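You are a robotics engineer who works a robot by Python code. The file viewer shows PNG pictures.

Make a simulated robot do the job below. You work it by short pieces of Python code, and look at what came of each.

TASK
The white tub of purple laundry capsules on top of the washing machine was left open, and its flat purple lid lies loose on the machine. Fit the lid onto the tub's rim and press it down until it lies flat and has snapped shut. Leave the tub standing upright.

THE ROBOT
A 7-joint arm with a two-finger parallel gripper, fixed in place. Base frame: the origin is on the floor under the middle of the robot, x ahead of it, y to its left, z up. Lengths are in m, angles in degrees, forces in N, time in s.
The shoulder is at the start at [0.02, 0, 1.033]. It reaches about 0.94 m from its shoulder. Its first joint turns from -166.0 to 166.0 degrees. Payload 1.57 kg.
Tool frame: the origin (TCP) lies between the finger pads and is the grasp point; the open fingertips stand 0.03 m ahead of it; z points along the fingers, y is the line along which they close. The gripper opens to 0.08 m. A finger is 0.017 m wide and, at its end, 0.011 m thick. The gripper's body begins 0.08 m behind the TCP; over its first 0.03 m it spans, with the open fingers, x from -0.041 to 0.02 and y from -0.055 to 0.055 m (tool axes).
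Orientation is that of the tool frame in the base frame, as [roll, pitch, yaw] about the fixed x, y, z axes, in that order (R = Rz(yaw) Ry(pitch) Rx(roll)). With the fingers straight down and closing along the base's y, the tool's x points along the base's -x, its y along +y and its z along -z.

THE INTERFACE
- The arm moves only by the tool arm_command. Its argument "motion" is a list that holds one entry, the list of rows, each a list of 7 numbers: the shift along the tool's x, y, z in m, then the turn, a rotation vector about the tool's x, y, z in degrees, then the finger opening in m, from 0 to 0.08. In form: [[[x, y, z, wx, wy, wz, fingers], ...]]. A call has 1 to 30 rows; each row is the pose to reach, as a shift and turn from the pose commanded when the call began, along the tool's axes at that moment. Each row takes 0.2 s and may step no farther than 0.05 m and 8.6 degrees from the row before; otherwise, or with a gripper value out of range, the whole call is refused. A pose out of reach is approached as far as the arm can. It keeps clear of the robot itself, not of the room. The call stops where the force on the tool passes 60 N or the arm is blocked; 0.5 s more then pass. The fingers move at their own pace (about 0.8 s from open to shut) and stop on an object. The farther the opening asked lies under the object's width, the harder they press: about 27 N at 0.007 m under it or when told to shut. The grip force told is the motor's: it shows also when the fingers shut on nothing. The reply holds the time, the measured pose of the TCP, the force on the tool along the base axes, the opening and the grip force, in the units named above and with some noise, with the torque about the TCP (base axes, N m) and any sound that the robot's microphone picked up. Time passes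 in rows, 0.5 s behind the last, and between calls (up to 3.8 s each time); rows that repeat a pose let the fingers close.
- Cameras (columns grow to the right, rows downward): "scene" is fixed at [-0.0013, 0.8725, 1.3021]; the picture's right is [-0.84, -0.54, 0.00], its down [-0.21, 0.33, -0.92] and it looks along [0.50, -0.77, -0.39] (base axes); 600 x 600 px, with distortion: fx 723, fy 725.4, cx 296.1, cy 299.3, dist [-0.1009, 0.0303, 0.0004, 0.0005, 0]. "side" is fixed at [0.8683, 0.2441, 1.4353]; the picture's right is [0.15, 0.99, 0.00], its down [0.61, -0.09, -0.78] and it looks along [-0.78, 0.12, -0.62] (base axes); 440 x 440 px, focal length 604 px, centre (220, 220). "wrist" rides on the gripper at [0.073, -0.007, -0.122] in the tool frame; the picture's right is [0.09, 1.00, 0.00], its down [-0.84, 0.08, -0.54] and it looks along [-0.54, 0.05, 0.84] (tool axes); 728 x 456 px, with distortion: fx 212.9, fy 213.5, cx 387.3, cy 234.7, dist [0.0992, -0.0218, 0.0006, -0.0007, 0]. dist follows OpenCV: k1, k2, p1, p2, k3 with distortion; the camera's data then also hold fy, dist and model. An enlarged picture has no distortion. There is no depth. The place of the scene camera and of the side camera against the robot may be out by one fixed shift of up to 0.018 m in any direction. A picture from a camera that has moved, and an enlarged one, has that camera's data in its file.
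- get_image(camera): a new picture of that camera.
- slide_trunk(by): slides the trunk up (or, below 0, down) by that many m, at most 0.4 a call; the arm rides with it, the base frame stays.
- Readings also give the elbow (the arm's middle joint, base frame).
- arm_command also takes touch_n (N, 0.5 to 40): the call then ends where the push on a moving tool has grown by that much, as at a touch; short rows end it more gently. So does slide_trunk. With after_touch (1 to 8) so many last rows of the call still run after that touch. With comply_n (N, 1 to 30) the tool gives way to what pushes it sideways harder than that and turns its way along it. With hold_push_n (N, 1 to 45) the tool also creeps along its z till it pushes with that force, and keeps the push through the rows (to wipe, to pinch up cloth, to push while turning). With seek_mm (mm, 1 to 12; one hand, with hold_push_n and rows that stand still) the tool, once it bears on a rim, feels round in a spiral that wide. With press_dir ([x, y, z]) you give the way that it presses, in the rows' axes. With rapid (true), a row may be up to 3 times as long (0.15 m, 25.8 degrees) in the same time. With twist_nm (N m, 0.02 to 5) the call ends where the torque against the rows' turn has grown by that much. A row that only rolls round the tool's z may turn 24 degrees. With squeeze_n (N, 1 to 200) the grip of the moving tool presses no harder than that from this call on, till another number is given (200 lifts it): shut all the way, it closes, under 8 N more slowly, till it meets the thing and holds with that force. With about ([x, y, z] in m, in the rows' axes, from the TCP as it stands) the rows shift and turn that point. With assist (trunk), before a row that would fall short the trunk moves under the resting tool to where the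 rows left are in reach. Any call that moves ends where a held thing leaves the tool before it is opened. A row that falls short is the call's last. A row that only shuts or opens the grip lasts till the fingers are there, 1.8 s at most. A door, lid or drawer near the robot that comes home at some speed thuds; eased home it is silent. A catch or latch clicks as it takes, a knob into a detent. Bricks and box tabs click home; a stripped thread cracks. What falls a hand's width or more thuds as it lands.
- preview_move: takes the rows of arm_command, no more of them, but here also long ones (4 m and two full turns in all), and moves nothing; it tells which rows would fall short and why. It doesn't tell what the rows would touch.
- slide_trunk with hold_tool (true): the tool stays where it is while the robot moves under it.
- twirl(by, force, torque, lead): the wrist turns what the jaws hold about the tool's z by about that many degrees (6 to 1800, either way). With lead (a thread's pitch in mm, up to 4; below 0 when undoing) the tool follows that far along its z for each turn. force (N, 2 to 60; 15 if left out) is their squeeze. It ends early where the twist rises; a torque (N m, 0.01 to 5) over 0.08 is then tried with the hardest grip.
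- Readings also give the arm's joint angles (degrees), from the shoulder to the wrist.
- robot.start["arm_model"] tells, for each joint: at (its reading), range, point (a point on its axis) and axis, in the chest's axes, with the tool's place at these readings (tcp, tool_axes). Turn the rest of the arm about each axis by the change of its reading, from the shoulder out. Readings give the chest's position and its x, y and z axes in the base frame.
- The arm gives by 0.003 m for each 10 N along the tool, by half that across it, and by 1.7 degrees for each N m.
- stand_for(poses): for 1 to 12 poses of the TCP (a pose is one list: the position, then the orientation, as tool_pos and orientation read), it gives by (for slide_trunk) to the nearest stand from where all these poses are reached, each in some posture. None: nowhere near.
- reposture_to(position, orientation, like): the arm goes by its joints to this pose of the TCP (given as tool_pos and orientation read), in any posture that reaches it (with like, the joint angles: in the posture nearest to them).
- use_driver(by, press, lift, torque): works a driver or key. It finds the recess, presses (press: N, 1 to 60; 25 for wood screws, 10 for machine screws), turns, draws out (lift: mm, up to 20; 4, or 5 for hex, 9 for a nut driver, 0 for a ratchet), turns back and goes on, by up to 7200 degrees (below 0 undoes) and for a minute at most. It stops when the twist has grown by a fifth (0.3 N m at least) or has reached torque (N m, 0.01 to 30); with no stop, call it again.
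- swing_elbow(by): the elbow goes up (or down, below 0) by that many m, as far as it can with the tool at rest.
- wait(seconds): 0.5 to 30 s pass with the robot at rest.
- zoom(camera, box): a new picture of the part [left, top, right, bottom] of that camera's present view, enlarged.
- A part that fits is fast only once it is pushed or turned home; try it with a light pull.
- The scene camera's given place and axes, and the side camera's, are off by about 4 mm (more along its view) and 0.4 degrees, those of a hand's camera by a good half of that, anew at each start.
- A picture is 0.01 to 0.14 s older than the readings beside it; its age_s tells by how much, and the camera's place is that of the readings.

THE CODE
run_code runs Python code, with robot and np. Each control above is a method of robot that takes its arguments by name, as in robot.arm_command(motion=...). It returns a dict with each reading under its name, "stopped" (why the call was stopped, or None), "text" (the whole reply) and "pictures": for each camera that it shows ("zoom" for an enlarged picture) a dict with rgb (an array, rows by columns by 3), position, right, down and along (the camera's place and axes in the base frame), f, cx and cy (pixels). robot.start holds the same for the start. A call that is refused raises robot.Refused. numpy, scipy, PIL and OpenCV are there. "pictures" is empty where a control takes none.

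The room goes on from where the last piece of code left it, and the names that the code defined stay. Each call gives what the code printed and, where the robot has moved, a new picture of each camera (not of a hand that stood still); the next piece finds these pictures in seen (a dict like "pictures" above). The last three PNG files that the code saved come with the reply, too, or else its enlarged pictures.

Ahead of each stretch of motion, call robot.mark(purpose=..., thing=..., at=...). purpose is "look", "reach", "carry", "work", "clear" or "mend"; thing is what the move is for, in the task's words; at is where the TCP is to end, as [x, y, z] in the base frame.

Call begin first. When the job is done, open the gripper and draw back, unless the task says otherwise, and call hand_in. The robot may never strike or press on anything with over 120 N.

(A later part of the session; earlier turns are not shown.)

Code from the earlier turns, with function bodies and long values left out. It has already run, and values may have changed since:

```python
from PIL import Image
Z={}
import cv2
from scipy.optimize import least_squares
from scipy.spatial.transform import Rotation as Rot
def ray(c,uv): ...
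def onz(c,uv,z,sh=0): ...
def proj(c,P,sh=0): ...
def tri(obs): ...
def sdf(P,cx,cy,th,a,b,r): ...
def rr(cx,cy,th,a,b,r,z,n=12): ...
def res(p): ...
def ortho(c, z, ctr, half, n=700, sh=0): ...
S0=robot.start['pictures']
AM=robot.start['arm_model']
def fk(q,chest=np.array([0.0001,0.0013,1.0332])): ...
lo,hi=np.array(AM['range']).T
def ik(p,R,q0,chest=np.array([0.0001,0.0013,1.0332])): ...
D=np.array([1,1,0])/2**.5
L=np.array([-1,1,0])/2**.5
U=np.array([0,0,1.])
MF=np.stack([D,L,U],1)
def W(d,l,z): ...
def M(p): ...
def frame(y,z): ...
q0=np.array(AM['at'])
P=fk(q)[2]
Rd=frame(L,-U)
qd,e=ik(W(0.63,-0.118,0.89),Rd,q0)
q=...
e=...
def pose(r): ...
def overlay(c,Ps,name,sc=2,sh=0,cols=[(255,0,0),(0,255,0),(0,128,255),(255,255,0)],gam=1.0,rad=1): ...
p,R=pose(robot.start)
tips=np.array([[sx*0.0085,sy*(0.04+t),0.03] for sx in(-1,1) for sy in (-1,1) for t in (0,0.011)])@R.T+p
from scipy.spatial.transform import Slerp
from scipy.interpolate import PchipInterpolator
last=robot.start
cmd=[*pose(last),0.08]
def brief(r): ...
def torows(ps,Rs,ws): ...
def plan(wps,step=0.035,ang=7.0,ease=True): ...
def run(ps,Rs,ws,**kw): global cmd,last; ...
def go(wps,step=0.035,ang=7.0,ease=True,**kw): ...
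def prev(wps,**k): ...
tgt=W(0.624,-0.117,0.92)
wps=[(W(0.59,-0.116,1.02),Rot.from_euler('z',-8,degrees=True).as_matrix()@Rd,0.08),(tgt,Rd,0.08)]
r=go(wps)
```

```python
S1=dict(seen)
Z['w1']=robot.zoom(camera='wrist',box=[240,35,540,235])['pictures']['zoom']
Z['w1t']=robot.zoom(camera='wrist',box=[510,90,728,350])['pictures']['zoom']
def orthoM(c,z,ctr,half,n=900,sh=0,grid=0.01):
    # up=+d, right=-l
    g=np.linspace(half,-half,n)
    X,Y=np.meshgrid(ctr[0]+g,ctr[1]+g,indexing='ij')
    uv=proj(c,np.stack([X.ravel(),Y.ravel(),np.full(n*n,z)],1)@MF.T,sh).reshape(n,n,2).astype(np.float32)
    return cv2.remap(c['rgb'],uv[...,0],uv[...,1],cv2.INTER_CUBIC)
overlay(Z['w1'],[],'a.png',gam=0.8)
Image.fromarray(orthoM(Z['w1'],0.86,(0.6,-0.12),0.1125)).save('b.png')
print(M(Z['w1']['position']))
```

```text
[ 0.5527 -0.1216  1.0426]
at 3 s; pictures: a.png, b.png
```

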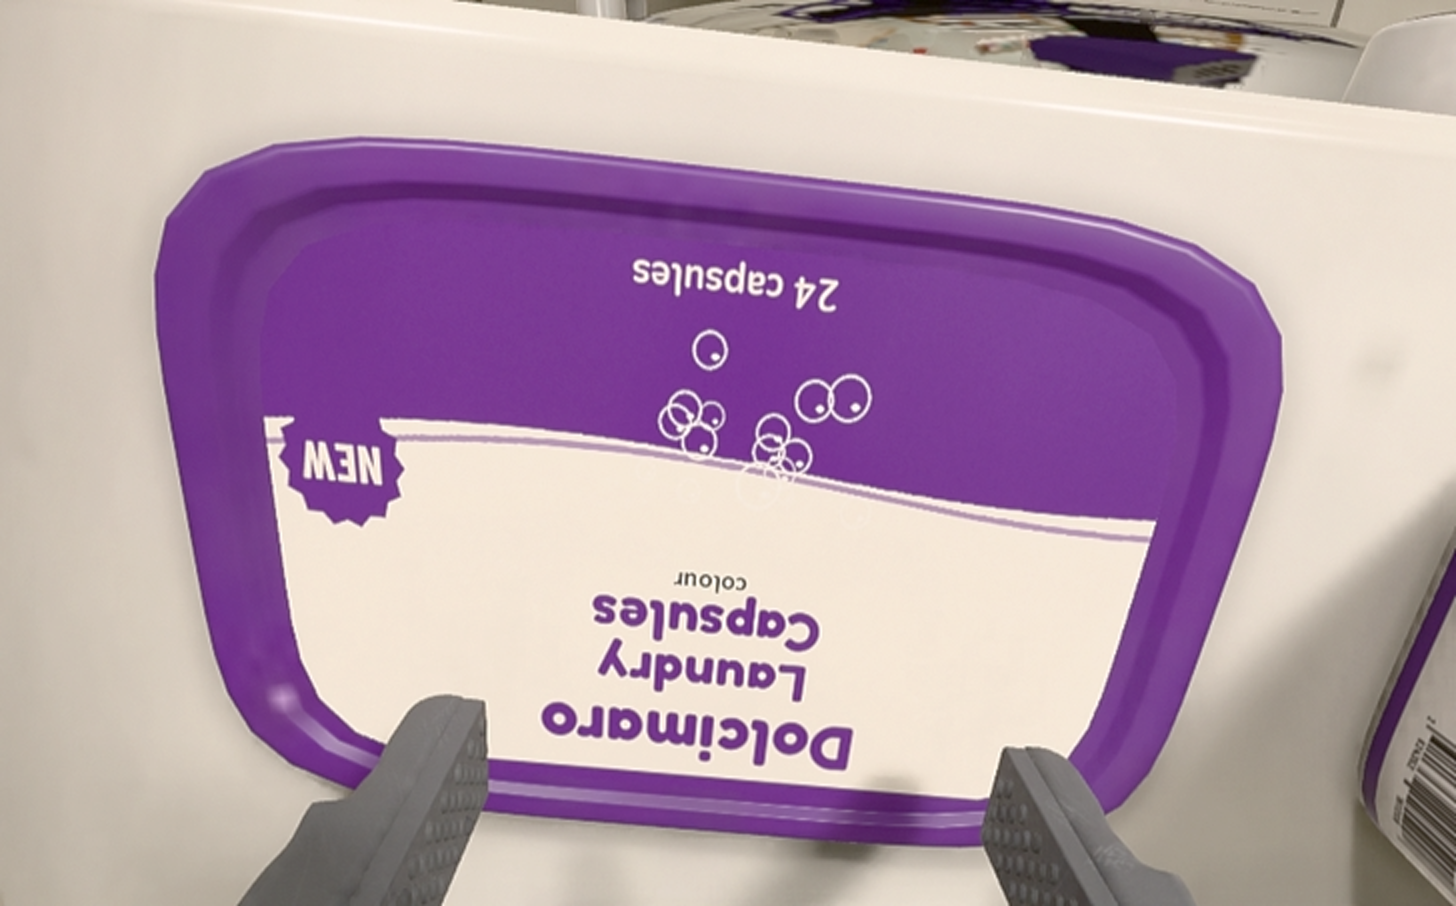

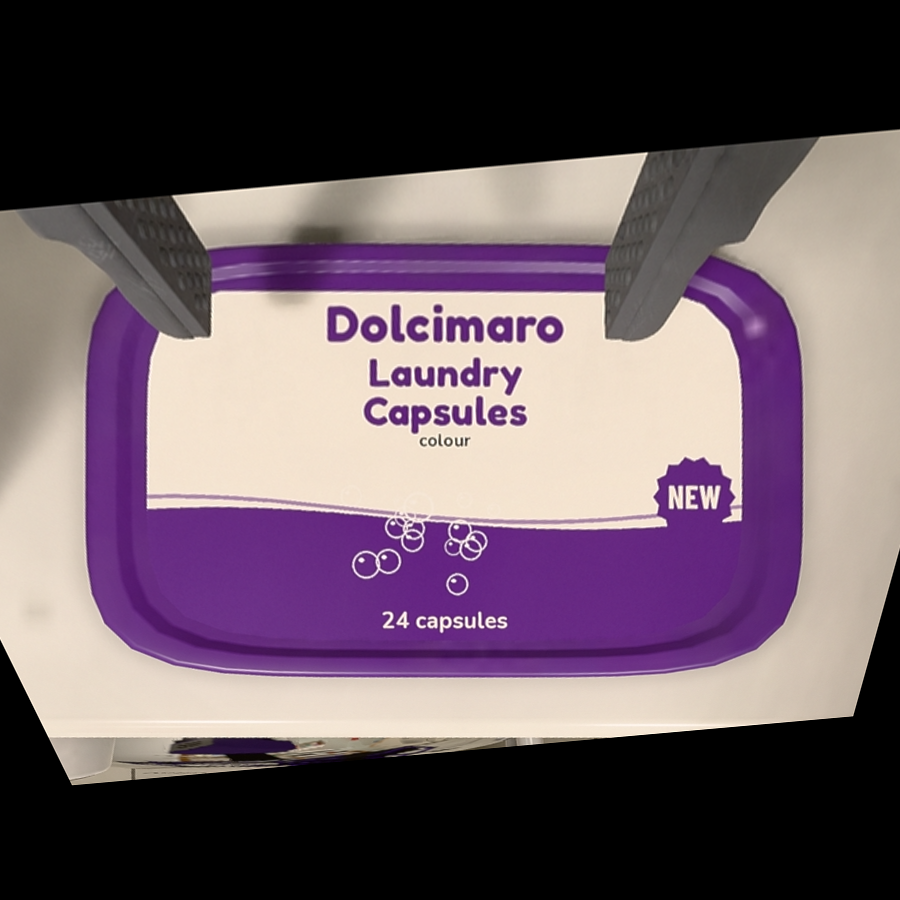

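```python
for nm,a,b in [('labelcorner',(1156,521),(1004,238)),('bubble',(850,398),(715,357)),('bubble3',(710,349),(602,408)),('lc2',(264,417),(364,660))]:
    p,e=tri([(Z['w1'],np.array(a)/2),(Z['w_lid2'],np.array(b)/2)]);print(nm,M(p),e)
robot.mark(purpose='reach',thing='purple lid',at=W(0.624,-0.118,0.889).tolist())
r=go([(W(0.624,-0.118,0.882),Rd,0.08)],step=0.003,ease=False,touch_n=2.5);print(r['text'])
```

```text
labelcorner [ 0.586  -0.0447  0.8659] [np.float64(0.002288556845674757), np.float64(0.002288556845674947)]
bubble [ 0.571  -0.0987  0.8698] [np.float64(0.0014783634144811303), np.float64(0.0014783634144809547)]
bubble3 [ 0.5659 -0.1207  0.8711] [np.float64(0.001012817570724724), np.float64(0.0010128175707246141)]
lc2 [ 0.5804 -0.1882  0.8733] [np.float64(0.0005119041601241458), np.float64(0.0005119041601243049)]
t 5.9 stop stopped in row 13: the force on the tool changed by as much as was asked; the commanded pose now lies on the row's line, as far along as the tool got | dlz [ 0.623  -0.1182  0.8898] ori [-179.9, 0.0, -135.3] | F(dlz) [-0.6  0.   0.6] M [ 0.05  0.01 -0.01] | w 0.0802 0.1 | q [-29.3, 48.5, 10.7, 69.7, -9.2, 62.5, -4.2] chest z 1.0331
time: 5.9
tool_pos: [0.5241, 0.357, 0.8898]
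orientation: [-179.9, 0.0, -135.3]
force: [-0.4, -0.4, 0.6]
moment: [0.03, 0.04, -0.01]
width: 0.0802
grasp_force: 0.1
joint angles: [-29.3, 48.5, 10.7, 69.7, -9.2, 62.5, -4.2]
elbow: [0.2759, 0.153, 1.2442]
joints allow a turn about the tool's z of: [200.0, -190.0]
trunk travel left (down, up): [-0.048, 0.067]
chest position: [0.0001, 0.0013, 1.0331]
chest axes: [[1.0, 0.0, 0.0], [0.0, 1.0, 0.0], [0.0, 0.0, 1.0]]
stopped in row 13: the force on the tool changed by as much as was asked; the commanded pose now lies on the row's line, as far along as the tool got
at 6 s; pictures: scene, wrist, side
```

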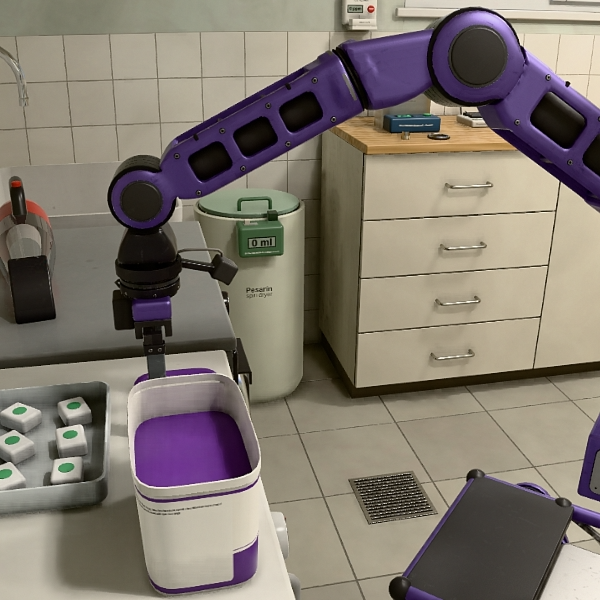

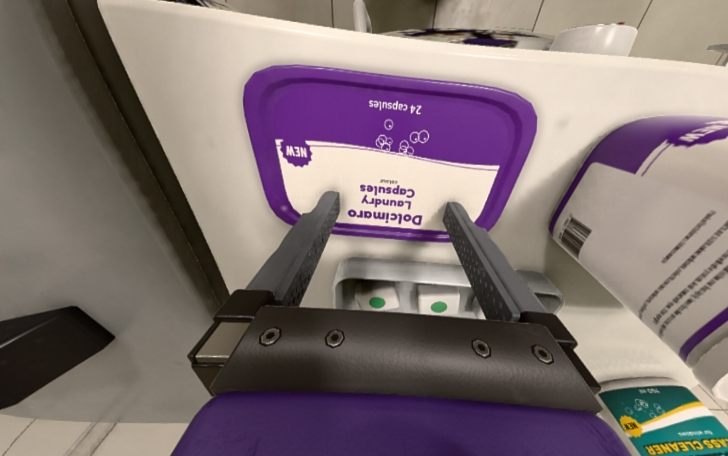

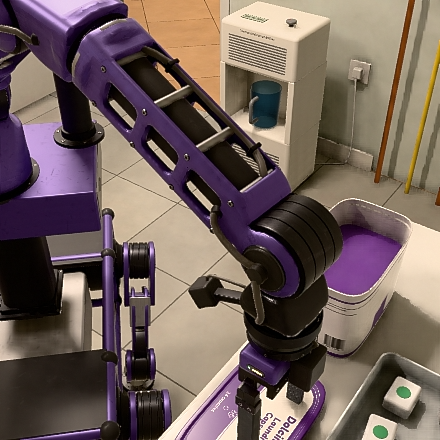

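```python
S2=dict(seen)
Z['w2']=robot.zoom(camera='wrist',box=[220,30,560,255])['pictures']['zoom']
cmd=[W(0.624,-0.118,0.8898),Rd,0.08]
robot.mark(purpose='work',thing='purple lid',at=W(0.580,-0.118,0.889).tolist())
r=go([(W(0.580,-0.118,0.8898),Rd,0.08)],step=0.006,hold_push_n=4);print(r['text'])
Z['w3']=robot.zoom(camera='wrist',box=[220,30,560,255])['pictures']['zoom']
Image.fromarray(orthoM(Z['w2'],0.8595,(0.6,-0.12),0.1125)).save('a.png')
Image.fromarray(orthoM(Z['w3'],0.8595,(0.55,-0.12),0.1125)).save('b.png')
```

```text
t 8.3 stop None | dlz [ 0.5798 -0.1182  0.8902] ori [-180.0, 0.0, -135.3] | F(dlz) [1.1 1.2 3.1] M [ 0.01 -0.02 -0.03] | w 0.0802 0.0 | q [-27.4, 41.7, 11.0, 82.7, -8.7, 56.5, -4.3] chest z 1.0332
time: 8.3
tool_pos: [0.4935, 0.3264, 0.8902]
orientation: [-180.0, 0.0, -135.3]
force: [-0.1, 1.6, 3.1]
moment: [0.02, -0.01, -0.03]
width: 0.0802
grasp_force: 0.0
joint angles: [-27.4, 41.7, 11.0, 82.7, -8.7, 56.5, -4.3]
elbow: [0.25, 0.1309, 1.2778]
joints allow a turn about the tool's z of: [220.0, -190.0]
trunk travel left (down, up): [-0.048, 0.067]
chest position: [0.0, 0.0012, 1.0332]
chest axes: [[1.0, 0.0, 0.0002], [0.0, 1.0, 0.0001], [-0.0002, -0.0001, 1.0]]
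at 8 s; pictures: scene, wrist, side, a.png, b.png
```

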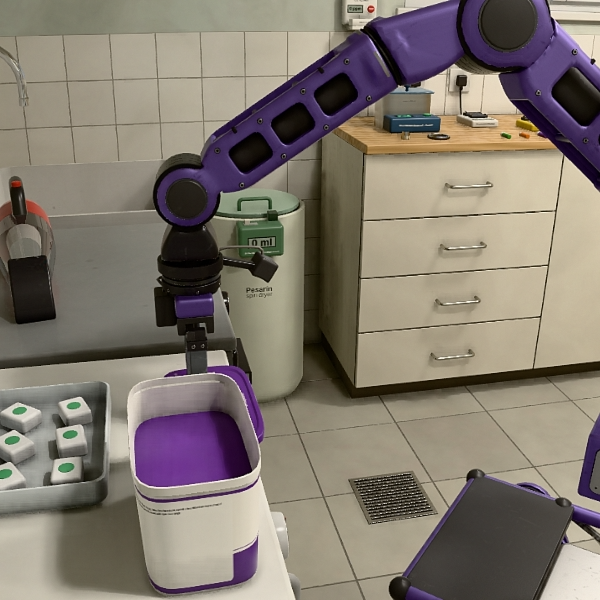

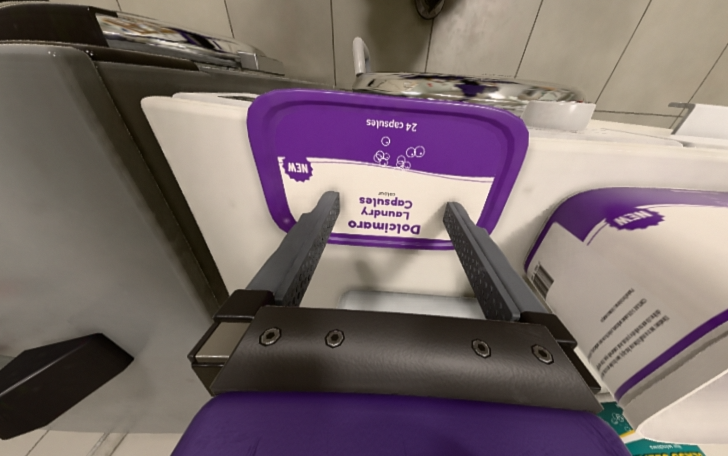

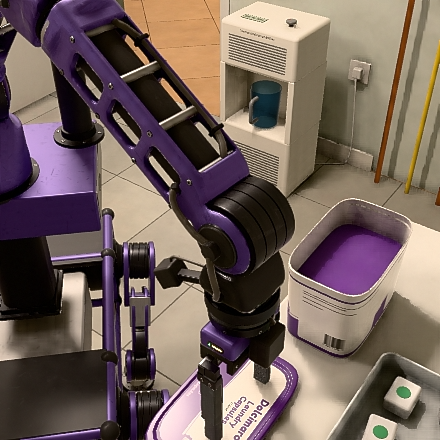

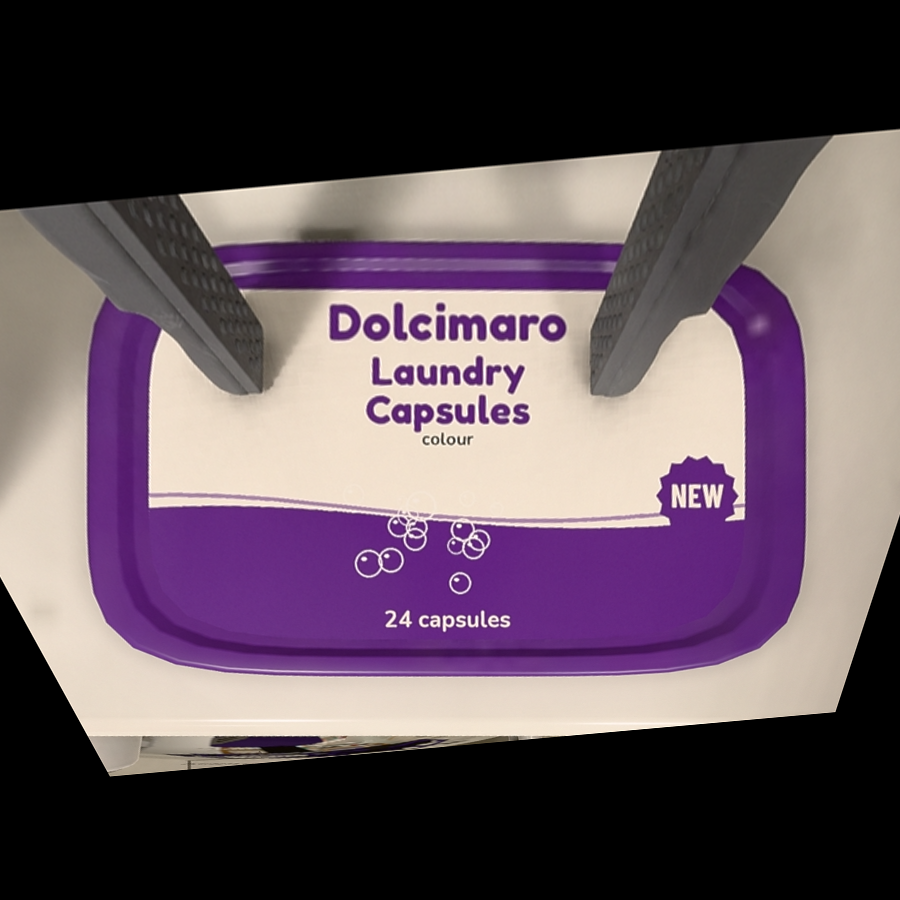

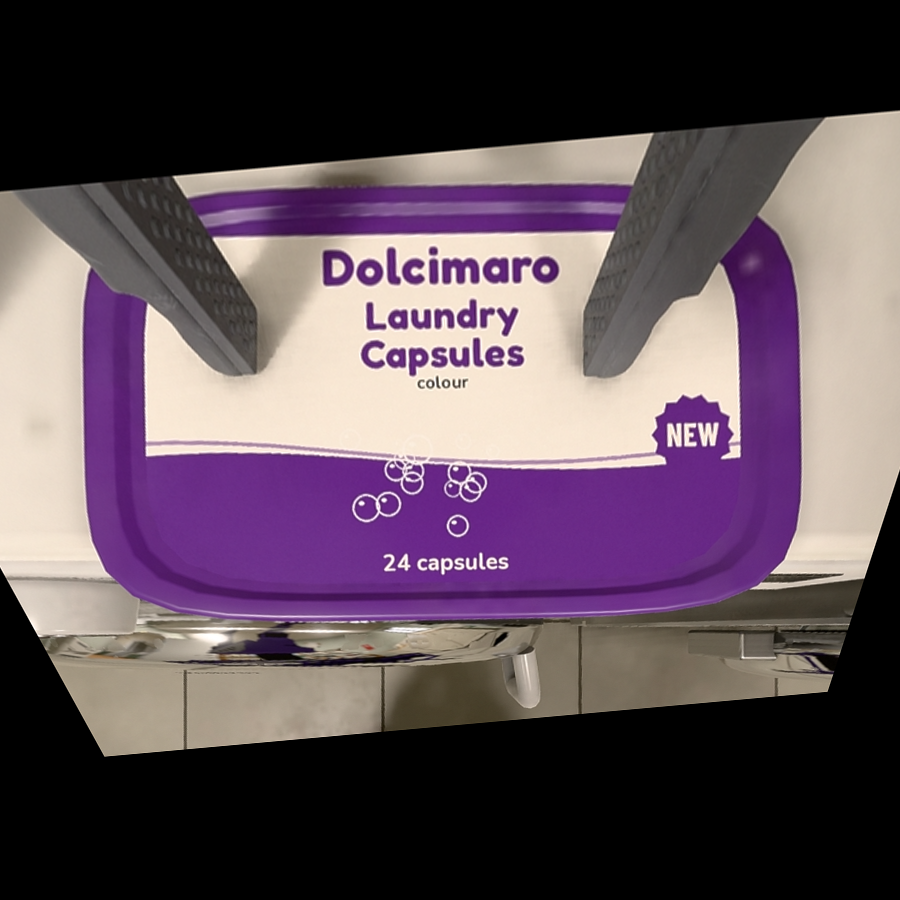

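```python
cmd=[W(0.580,-0.118,0.8898),Rd,0.08]
robot.mark(purpose='work',thing='purple lid',at=W(0.571,-0.118,0.889).tolist())
r=go([(W(0.571,-0.118,0.8898),Rd,0.08)],step=0.005,hold_push_n=4)
Z['w4']=robot.zoom(camera='wrist',box=[220,30,560,265])['pictures']['zoom']
Z['w4t']=robot.zoom(camera='wrist',box=[500,170,728,456])['pictures']['zoom']
Z['c4']=robot.zoom(camera='scene',box=[180,350,280,450])['pictures']['zoom']
Z['s4']=robot.zoom(camera='side',box=[135,300,315,440])['pictures']['zoom']
Image.fromarray(orthoM(Z['w4'],0.8595,(0.55,-0.12),0.1125)).save('b.png')
overlay(Z['c4'],[],'a.png');overlay(Z['s4'],[],'c.png');
```

```text
t 9.4 stop None | dlz [ 0.5696 -0.1187  0.8898] ori [-180.0, 0.1, -135.3] | F(dlz) [ 0.  -0.3  2.3] M [ 0.06 -0.01  0.01] | w 0.0802 0.1 | q [-27.0, 40.4, 11.0, 85.1, -8.7, 55.4, -4.4] chest z 1.0332
at 9 s; pictures: scene, wrist, side, b.png, a.png, c.png
```

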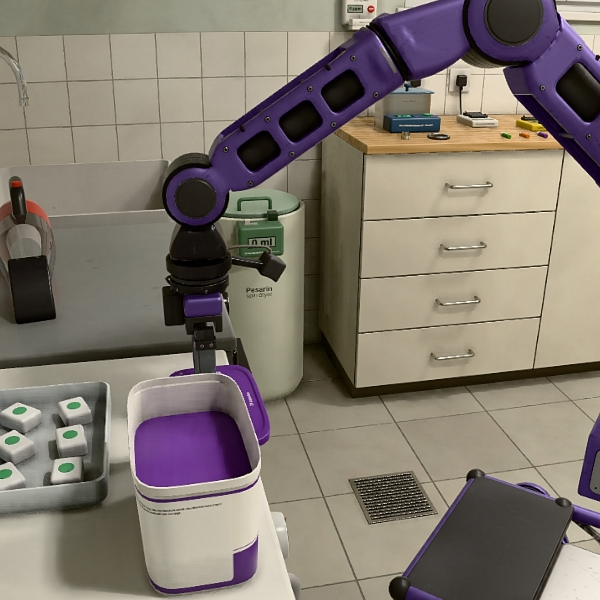

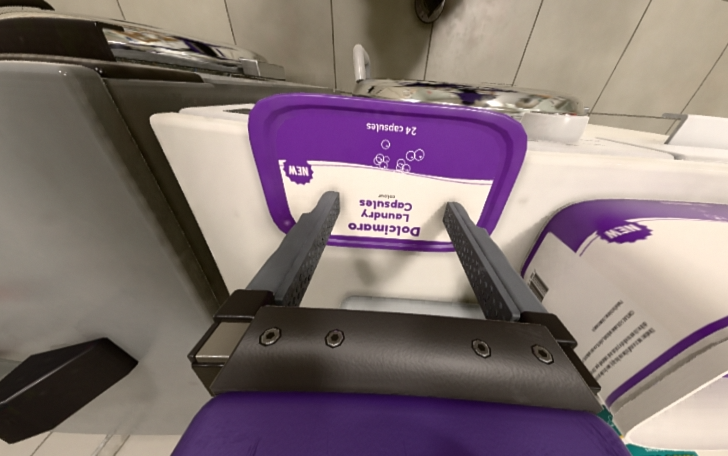

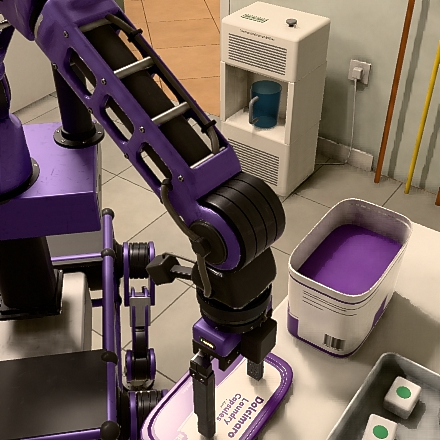

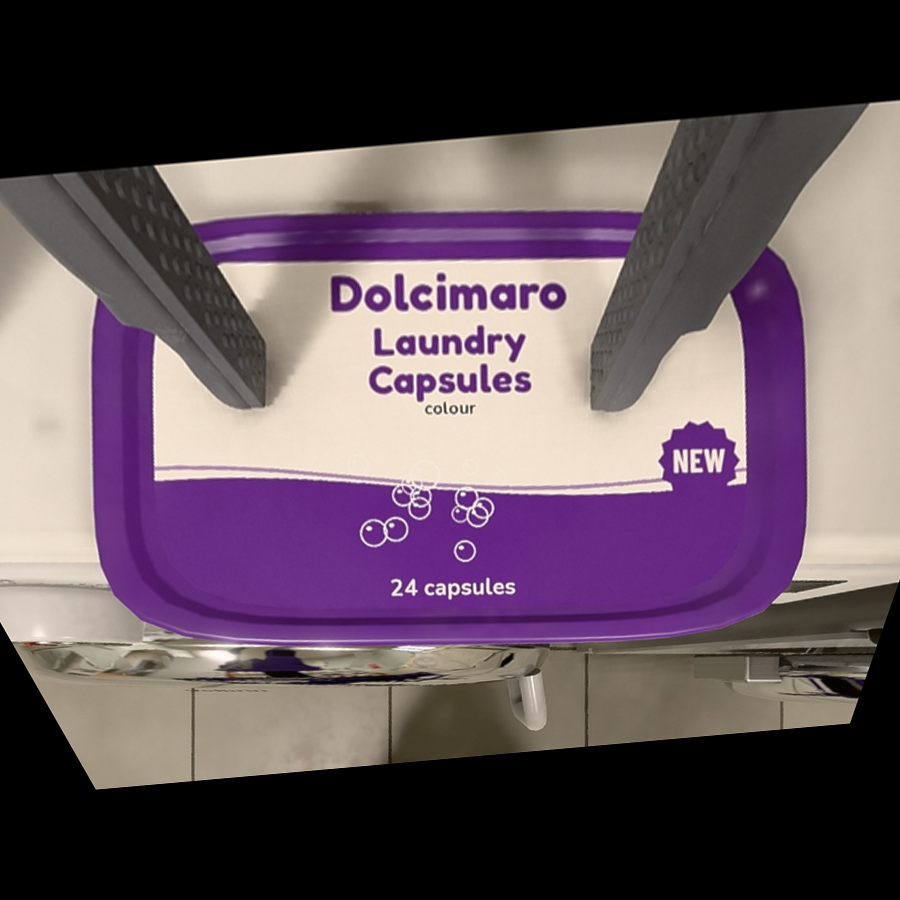

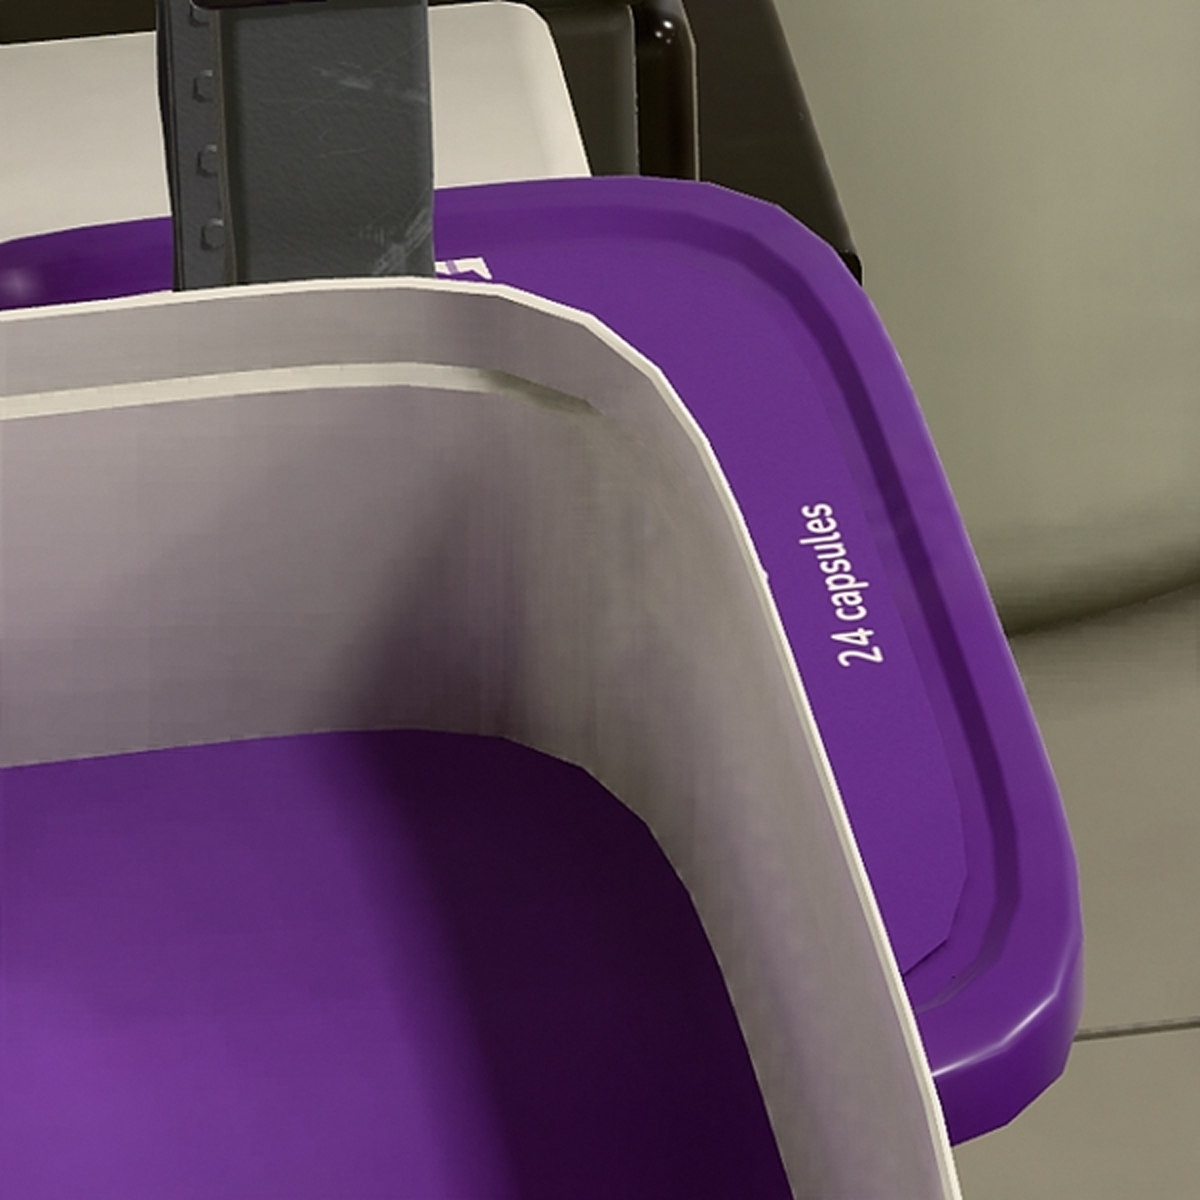

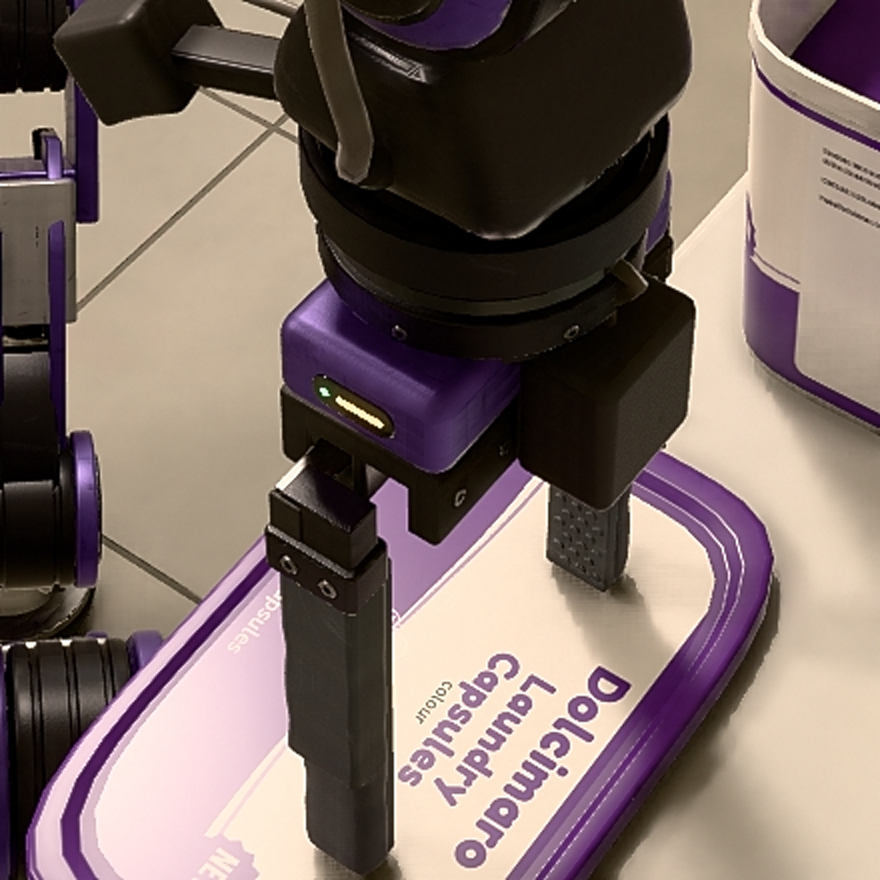

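```python
S4=dict(seen)
def RG(pitch=0,yaw=0,roll=0):
    # level pinch; pitch>0 = fingers down; yaw about z; roll about the fingers
    return Rot.from_rotvec(U*np.radians(yaw)).as_matrix()@Rot.from_rotvec(L*np.radians(pitch)).as_matrix()@Rot.from_rotvec(D*np.radians(roll)).as_matrix()@frame(-U,D)
qc=np.array(last['joint angles'])
qa,e=ik(W(0.56,-0.118,0.92),Rd,qc)
qb,e=ik(W(0.452,-0.12,0.86),RG(6,1),np.array([-28,55,0,140,0,-105,-90.]));print(qa,qb,e)
for t in np.linspace(0,1,11):
    p,R,P=fk(qa+(qb-qa)*t)
    tp=np.array([[0,sy*0.051,0.03] for sy in(-1,1)])@R.T+p
    print(round(t,1),M(p),M(tp).ravel())
q=qb
for nm,p,R in [('grasp',(0.484,-0.12,0.856),RG(0,1)),('up',(0.5,-0.118,1.0),RG(4,1)),('tub',(0.53,0.09,0.995),RG(9,1)),('back',(0.50,0.09,0.995),RG(9,1))]:
    q,e=ik(W(*p),R,q);print(nm,q.round(0),round(e,4))
def mid(t):
    return Rot.from_rotvec(L*np.radians(-84*t)).as_matrix()@Rd@Rot.from_rotvec([0,0,np.radians(-90*t)]).as_matrix()
print(np.degrees(Rot.from_matrix(mid(1).T@RG(6)).magnitude()))
```

```text
[-26.2052  36.4452  11.4914  86.6591  -8.0566  57.7086  -5.1854] [ -29.0959   52.252   -10.3761  144.8979  -24.4636 -102.5243  -89.3169] 0.00010718703770063984
0.0 [ 0.56  -0.118  0.92 ] [ 0.56  -0.169  0.89   0.56  -0.067  0.89 ]
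0.1 [ 0.5752 -0.1333  0.8753] [ 0.587  -0.1849  0.8489  0.5719 -0.0842  0.8424]
0.2 [ 0.5844 -0.1456  0.8388] [ 0.6076 -0.196   0.8182  0.5782 -0.0997  0.802 ]
0.3 [ 0.5876 -0.1539  0.8108] [ 0.6208 -0.2011  0.7978  0.5795 -0.1122  0.7696]
0.4 [ 0.5848 -0.1578  0.7915] [ 0.6261 -0.1999  0.7874  0.5762 -0.1213  0.7457]
0.5 [ 0.576  -0.1572  0.7811] [ 0.6229 -0.1929  0.7867  0.5688 -0.1267  0.731 ]
0.6 [ 0.5614 -0.1529  0.7797] [ 0.6111 -0.1811  0.7951  0.5576 -0.1286  0.7259]
0.7 [ 0.5412 -0.1458  0.7872] [ 0.5909 -0.1661  0.8122  0.5426 -0.1277  0.7309]
0.8 [ 0.5159 -0.1371  0.8034] [ 0.5628 -0.1498  0.8372  0.5242 -0.125   0.7461]
0.9 [ 0.486  -0.1281  0.8279] [ 0.5279 -0.1338  0.8693  0.5022 -0.1219  0.7714]
1.0 [ 0.452 -0.12   0.86 ] [ 0.4872 -0.1194  0.9076  0.4765 -0.1196  0.8061]
grasp [ -29.   57.   -8.  138.  -22. -106.  -89.] 0.0
up [-31.  23.  -9. 145. -24. -76. -82.] 0.0002
tub [-57.  22.   8. 140.  20. -65. -99.] 0.0003
back [-58.  20.   8. 145.  21. -68. -98.] 0.0
1.3428188711750238e-14
at 9 s; pictures: none, as the robot has not moved
```

```python
def Rsw(pitch,roll,yaw):
    return Rot.from_rotvec(U*np.radians(yaw)).as_matrix()@Rot.from_rotvec(L*np.radians(pitch-90)).as_matrix()@Rd@Rot.from_rotvec([0,0,np.radians(-roll)]).as_matrix()
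def sim(ps,Rs,ws,q=None,show=True):
    q=np.array(last['joint angles']) if q is None else q
    for p,R,w in zip(ps,Rs,ws):
        for it in range(30):
            a,b,_=fk(q,np.array(last['chest position']));e=np.r_[p-a,Rot.from_matrix(R@b.T).as_rotvec()]
            J=np.zeros((6,7))
            for i in range(7):
                dq=q.copy();dq[i]+=1e-3;a2,b2,_=fk(dq,np.array(last['chest position']));J[:,i]=np.r_[a2-a,Rot.from_matrix(b2@b.T).as_rotvec()]/np.radians(1e-3)
            q=q+0.4*np.degrees(J.T@np.linalg.solve(J@J.T+1e-5*np.eye(6),e))
        tp=np.array([[0,sy*(w/2+0.011),0.03] for sy in(-1,1)])@R.T+p
        if show:print(q.round(0),M(p).round(3),M(tp).ravel().round(3))
    return q
wps=[(W(0.568,-0.1187,0.912),Rd,0.08),
     (W(0.53,-0.12,0.925),Rsw(62,28,-6),0.06),
     (W(0.475,-0.12,0.90),Rsw(30,64,-5),0.045),
     (W(0.456,-0.12,0.868),Rsw(8,86,-1),0.04),
     (W(0.460,-0.1205,0.857),RG(2,1),0.04)]
pl=plan(wps);print(len(pl[0]));sim(*pl);prev(wps)
prev(wps+[(W(0.484,-0.1207,0.856),RG(0,1),0.04)])
```

```text
24
[-27.  39.  11.  85.  -8.  57.  -5.] [ 0.569 -0.119  0.908] [ 0.569 -0.17   0.878  0.569 -0.068  0.878]
[-26.  37.  12.  87.  -9.  55.  -6.] [ 0.567 -0.119  0.914] [ 0.569 -0.169  0.884  0.567 -0.069  0.883]
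[-26.  35.  12.  91.  -9.  51.  -8.] [ 0.564 -0.119  0.917] [ 0.57  -0.169  0.888  0.563 -0.07   0.886]
[-25.  32.  13.  95. -10.  45. -10.] [ 0.559 -0.119  0.92 ] [ 0.569 -0.168  0.892  0.558 -0.072  0.887]
[-24.  29.  13. 100. -11.  39. -12.] [ 0.554 -0.119  0.922] [ 0.568 -0.166  0.896  0.553 -0.075  0.889]
[-22.  26.  14. 105. -12.  32. -15.] [ 0.547 -0.119  0.923] [ 0.565 -0.165  0.9    0.546 -0.077  0.89 ]
[-20.  24.  16. 111. -12.  25. -19.] [ 0.54  -0.12   0.925] [ 0.562 -0.163  0.904  0.539 -0.08   0.89 ]
[-17.  22.  18. 116. -12.  17. -23.] [ 0.532 -0.12   0.925] [ 0.558 -0.16   0.907  0.533 -0.083  0.89 ]
[-17.  20.  17. 121. -15.  10. -24.] [ 0.525 -0.12   0.925] [ 0.554 -0.158  0.91   0.526 -0.086  0.888]
[-22.  18.  11. 125. -19.   2. -25.] [ 0.517 -0.12   0.923] [ 0.549 -0.156  0.913  0.519 -0.089  0.885]
[-30.  17.   2. 130. -20.  -7. -27.] [ 0.509 -0.12   0.92 ] [ 0.543 -0.154  0.914  0.512 -0.093  0.88 ]
[-36.  17.  -6. 134. -18. -16. -34.] [ 0.501 -0.12   0.917] [ 0.537 -0.151  0.915  0.505 -0.096  0.876]
[-39.  18.  -9. 138. -16. -25. -40.] [ 0.492 -0.12   0.912] [ 0.53  -0.148  0.914  0.499 -0.099  0.871]
[-39.  20. -11. 141. -16. -34. -46.] [ 0.485 -0.12   0.908] [ 0.524 -0.144  0.913  0.494 -0.102  0.866]
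[-39.  22. -12. 144. -17. -44. -51.] [ 0.479 -0.12   0.903] [ 0.518 -0.141  0.912  0.489 -0.105  0.862]
[-39.  25. -14. 146. -18. -53. -56.] [ 0.474 -0.12   0.899] [ 0.513 -0.137  0.911  0.487 -0.107  0.858]
[-39.  29. -14. 147. -17. -63. -61.] [ 0.469 -0.12   0.894] [ 0.508 -0.135  0.909  0.484 -0.11   0.853]
[-39.  34. -15. 148. -17. -73. -65.] [ 0.464 -0.12   0.888] [ 0.502 -0.132  0.907  0.482 -0.112  0.849]
[-39.  38. -16. 148. -17. -81. -69.] [ 0.46  -0.12   0.883] [ 0.498 -0.129  0.904  0.481 -0.114  0.844]
[-38.  43. -16. 148. -18. -89. -73.] [ 0.458 -0.12   0.877] [ 0.494 -0.127  0.901  0.48  -0.116  0.84 ]
[-38.  47. -16. 147. -18. -96. -76.] [ 0.456 -0.12   0.872] [ 0.491 -0.124  0.897  0.48  -0.117  0.836]
[ -38.   51.  -17.  146.  -19. -101.  -79.] [ 0.456 -0.12   0.867] [ 0.49  -0.122  0.894  0.482 -0.118  0.832]
[ -37.   55.  -17.  144.  -19. -106.  -81.] [ 0.458 -0.12   0.862] [ 0.49  -0.121  0.89   0.485 -0.119  0.828]
[ -37.   57.  -17.  142.  -19. -110.  -83.] [ 0.46  -0.12   0.857] [ 0.491 -0.12   0.887  0.489 -0.12   0.825]
would fall short: row 18, 19, 20, 21, 22 (row 18: joint 4 at its end (1 is at the shoulder); short by 0.008 m and 6.0 degrees; another posture of the arm reaches the last pose; with assist the robot looks for a place from which the rows are in reach)
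would fall short: row 18, 19, 20, 21, 22 (row 18: joint 4 at its end (1 is at the shoulder); short by 0.008 m and 6.0 degrees; another posture of the arm reaches the last pose; with assist the robot looks for a place from which the rows are in reach)
at 9 s; pictures: scene, wrist, side
```

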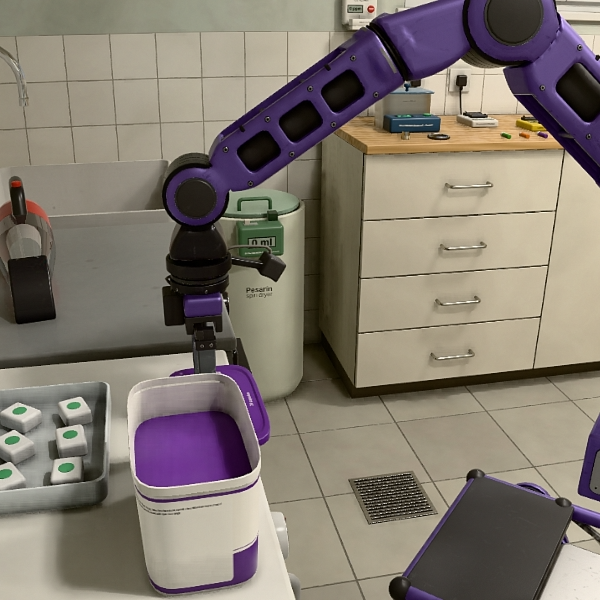

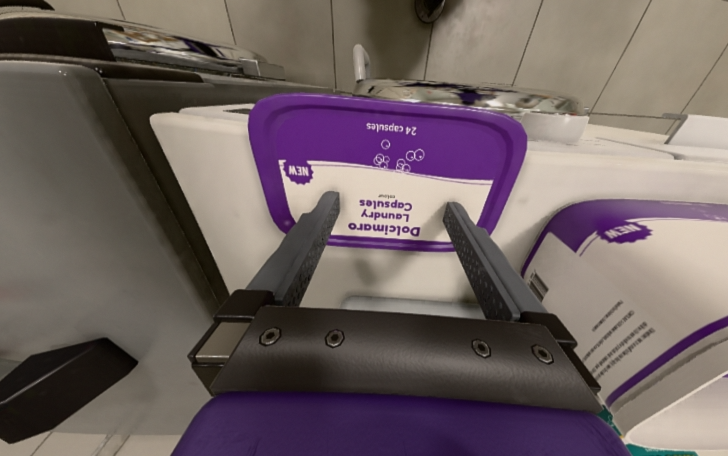

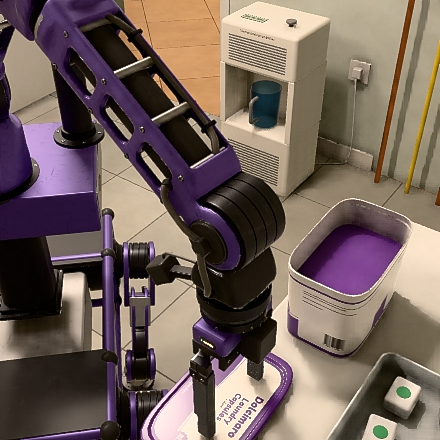

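```python
wps=[(W(0.568,-0.1187,0.912),Rd,0.08),
     (W(0.522,-0.12,0.918),Rsw(64,28,-2),0.06),
     (W(0.477,-0.122,0.892),Rsw(36,62,3),0.04),
     (W(0.461,-0.123,0.866),Rsw(14,84,5),0.036),
     (W(0.464,-0.121,0.857),RG(2,1.5),0.036)]
pl=plan(wps);print(len(pl[0]));sim(*pl);prev(wps)
prev(wps+[(W(0.484,-0.1207,0.856),RG(0,1),0.036)])
```

```text
25
[-27.  39.  11.  85.  -8.  57.  -5.] [ 0.569 -0.119  0.908] [ 0.569 -0.17   0.878  0.569 -0.068  0.878]
[-26.  37.  12.  87.  -9.  55.  -6.] [ 0.567 -0.119  0.913] [ 0.569 -0.169  0.883  0.566 -0.068  0.882]
[-25.  35.  12.  90.  -9.  51.  -8.] [ 0.563 -0.119  0.914] [ 0.569 -0.168  0.885  0.562 -0.07   0.883]
[-24.  33.  13.  95. -10.  46. -11.] [ 0.558 -0.119  0.916] [ 0.568 -0.167  0.888  0.556 -0.072  0.884]
[-23.  30.  14. 100. -11.  40. -14.] [ 0.551 -0.119  0.917] [ 0.566 -0.166  0.89   0.549 -0.074  0.884]
[-21.  27.  15. 105. -11.  34. -18.] [ 0.543 -0.119  0.917] [ 0.562 -0.164  0.893  0.54  -0.077  0.884]
[-18.  25.  17. 110. -11.  27. -22.] [ 0.535 -0.12   0.918] [ 0.558 -0.162  0.895  0.531 -0.079  0.883]
[-15.  23.  20. 115. -10.  21. -28.] [ 0.526 -0.12   0.918] [ 0.553 -0.159  0.898  0.523 -0.082  0.883]
[-11.  21.  23. 119. -11.  14. -33.] [ 0.519 -0.12   0.918] [ 0.55  -0.156  0.901  0.516 -0.085  0.882]
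[ -9.  20.  24. 123. -13.   7. -36.] [ 0.512 -0.12   0.916] [ 0.546 -0.154  0.903  0.51  -0.089  0.879]
[ -8.  19.  24. 128. -16.  -0. -39.] [ 0.505 -0.121  0.914] [ 0.541 -0.151  0.904  0.504 -0.092  0.875]
[ -8.  19.  23. 131. -19.  -8. -42.] [ 0.498 -0.121  0.91 ] [ 0.536 -0.148  0.903  0.498 -0.096  0.87 ]
[ -8.  19.  21. 135. -21. -16. -46.] [ 0.492 -0.121  0.905] [ 0.531 -0.144  0.902  0.493 -0.099  0.865]
[ -8.  21.  19. 138. -24. -24. -51.] [ 0.486 -0.122  0.9  ] [ 0.526 -0.141  0.9    0.489 -0.102  0.86 ]
[ -7.  22.  18. 140. -26. -31. -56.] [ 0.48  -0.122  0.895] [ 0.521 -0.137  0.898  0.486 -0.105  0.855]
[ -7.  24.  16. 142. -28. -39. -62.] [ 0.476 -0.122  0.891] [ 0.517 -0.134  0.896  0.484 -0.108  0.851]
[ -8.  27.  14. 144. -27. -48. -69.] [ 0.472 -0.122  0.886] [ 0.512 -0.132  0.895  0.483 -0.11   0.846]
[ -8.  31.  12. 145. -28. -57. -76.] [ 0.468 -0.123  0.881] [ 0.508 -0.13   0.893  0.481 -0.113  0.842]
[ -8.  35.  10. 145. -29. -65. -81.] [ 0.464 -0.123  0.876] [ 0.503 -0.128  0.891  0.481 -0.115  0.838]
[ -8.  39.   9. 145. -31. -71. -87.] [ 0.462 -0.123  0.871] [ 0.5   -0.126  0.889  0.481 -0.116  0.834]
[ -8.  42.   8. 145. -34. -77. -91.] [ 0.461 -0.123  0.867] [ 0.498 -0.124  0.887  0.482 -0.118  0.831]
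[ -8.  46.   8. 144. -34. -84. -96.] [ 0.461 -0.123  0.864] [ 0.496 -0.123  0.886  0.485 -0.119  0.83 ]
[ -8.  50.   8. 143. -33. -90. -99.] [ 0.462 -0.122  0.861] [ 0.496 -0.122  0.886  0.488 -0.12   0.828]
[  -9.   53.    8.  142.  -33.  -94. -102.] [ 0.463 -0.122  0.859] [ 0.495 -0.121  0.885  0.49  -0.12   0.828]
[  -9.   55.    8.  141.  -33.  -98. -105.] [ 0.464 -0.121  0.857] [ 0.495 -0.12   0.885  0.493 -0.12   0.827]
every row is in reach
every row is in reach
at 9 s; pictures: scene, wrist, side
```

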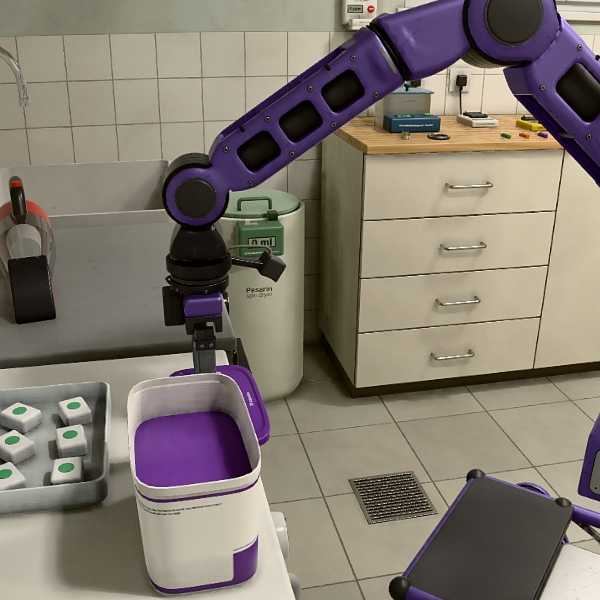

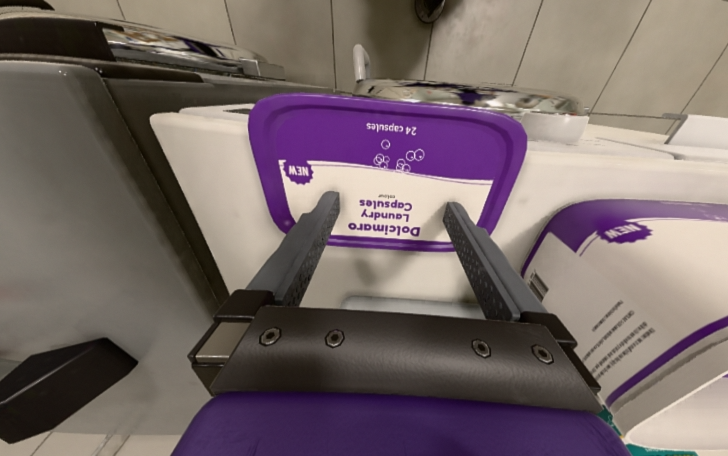

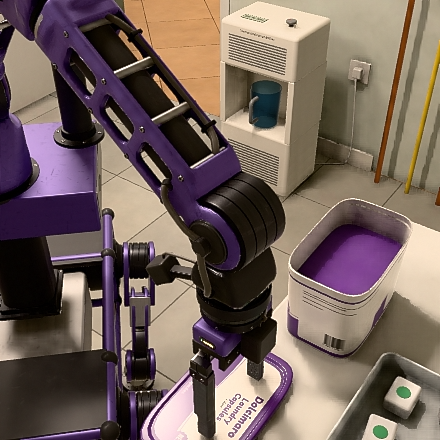

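```python
def fpts(p,R,w):
    return np.array([[sx*0.0085,sy*(w/2+t),z] for sx in(-1,1) for sy in (-1,1) for t in (0,0.011) for z in np.linspace(0.03,-0.02,11)])@R.T+p
def clear(pl,box):
    out=[]
    for p,R,w in zip(*pl):
        c=[]
        for ww in (w,min(0.08,w+0.008)):
            P=M(fpts(p,R,ww));c.append(np.linalg.norm(np.maximum(np.maximum(box[0]-P,P-box[1]),0),axis=1).min())
        out.append(min(c))
    return (np.array(out)*1000).round(0)
lidbox=np.array([[0.501,-0.21,0.85],[0.61,-0.03,0.8625]])
wps=[(W(0.567,-0.1187,0.914),Rd,0.08),
     (W(0.515,-0.12,0.925),Rsw(66,28,-2),0.062),
     (W(0.470,-0.123,0.897),Rsw(40,62,4),0.05),
     (W(0.458,-0.124,0.866),Rsw(15,84,6),0.044),
     (W(0.464,-0.121,0.857),RG(2,1.5),0.04)]
pl=plan(wps);print(len(pl[0]));print(sim(*pl,show=False));print(clear(pl,lidbox));prev(wps)
prev(wps+[(W(0.484,-0.1207,0.856),RG(0,1),0.04)])
```

```text
26
[  -0.0746   57.002    15.9953  141.4476  -35.8793  -94.0281 -110.9831]
[15. 22. 24. 25. 25. 25. 25. 24. 22. 21. 20. 19. 19. 18. 19. 21. 22. 22.
 23. 20. 19. 18. 17. 16. 15. 15.]
every row is in reach
every row is in reach
at 9 s; pictures: scene, wrist, side
```

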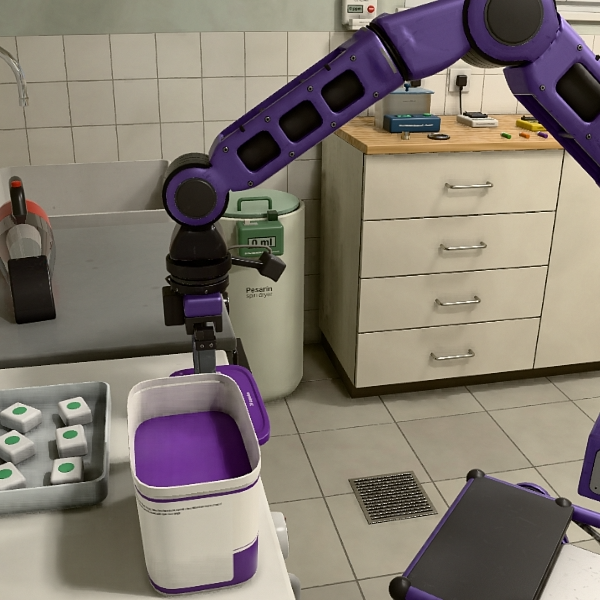

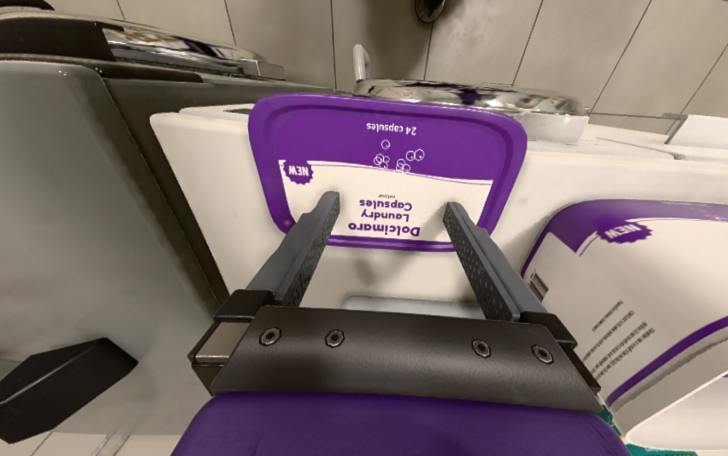

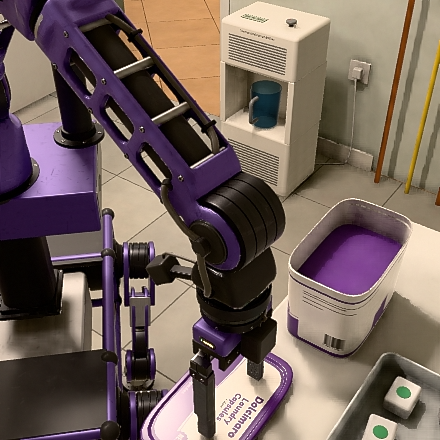

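```python
robot.mark(purpose='reach',thing='purple lid',at=W(0.484,-0.1207,0.856).tolist())
r=run(*pl);print(r['text'])
```

```text
t 15.0 stop None | dlz [ 0.4648 -0.1211  0.8553] ori [-92.1, -0.2, -43.1] | F(dlz) [ 0.  -0.6 -0.3] M [0.02 0.01 0.02] | w 0.0407 0.1 | q [-0.5, 57.0, 15.7, 141.1, -36.0, -93.9, -110.9] chest z 1.0333
time: 15.0
tool_pos: [0.4143, 0.243, 0.8553]
orientation: [-92.1, -0.2, -43.1]
force: [0.4, -0.4, -0.3]
moment: [0.01, 0.02, 0.02]
width: 0.0407
grasp_force: 0.1
joint angles: [-0.5, 57.0, 15.7, 141.1, -36.0, -93.9, -110.9]
elbow: [0.3419, 0.0123, 1.1986]
joints allow a turn about the tool's z of: [360.0, -170.0]
trunk travel left (down, up): [-0.048, 0.067]
chest position: [0.0001, 0.0013, 1.0333]
chest axes: [[1.0, 0.0, 0.0], [0.0, 1.0, 0.0], [0.0, 0.0, 1.0]]
at 15 s; pictures: scene, wrist, side
```

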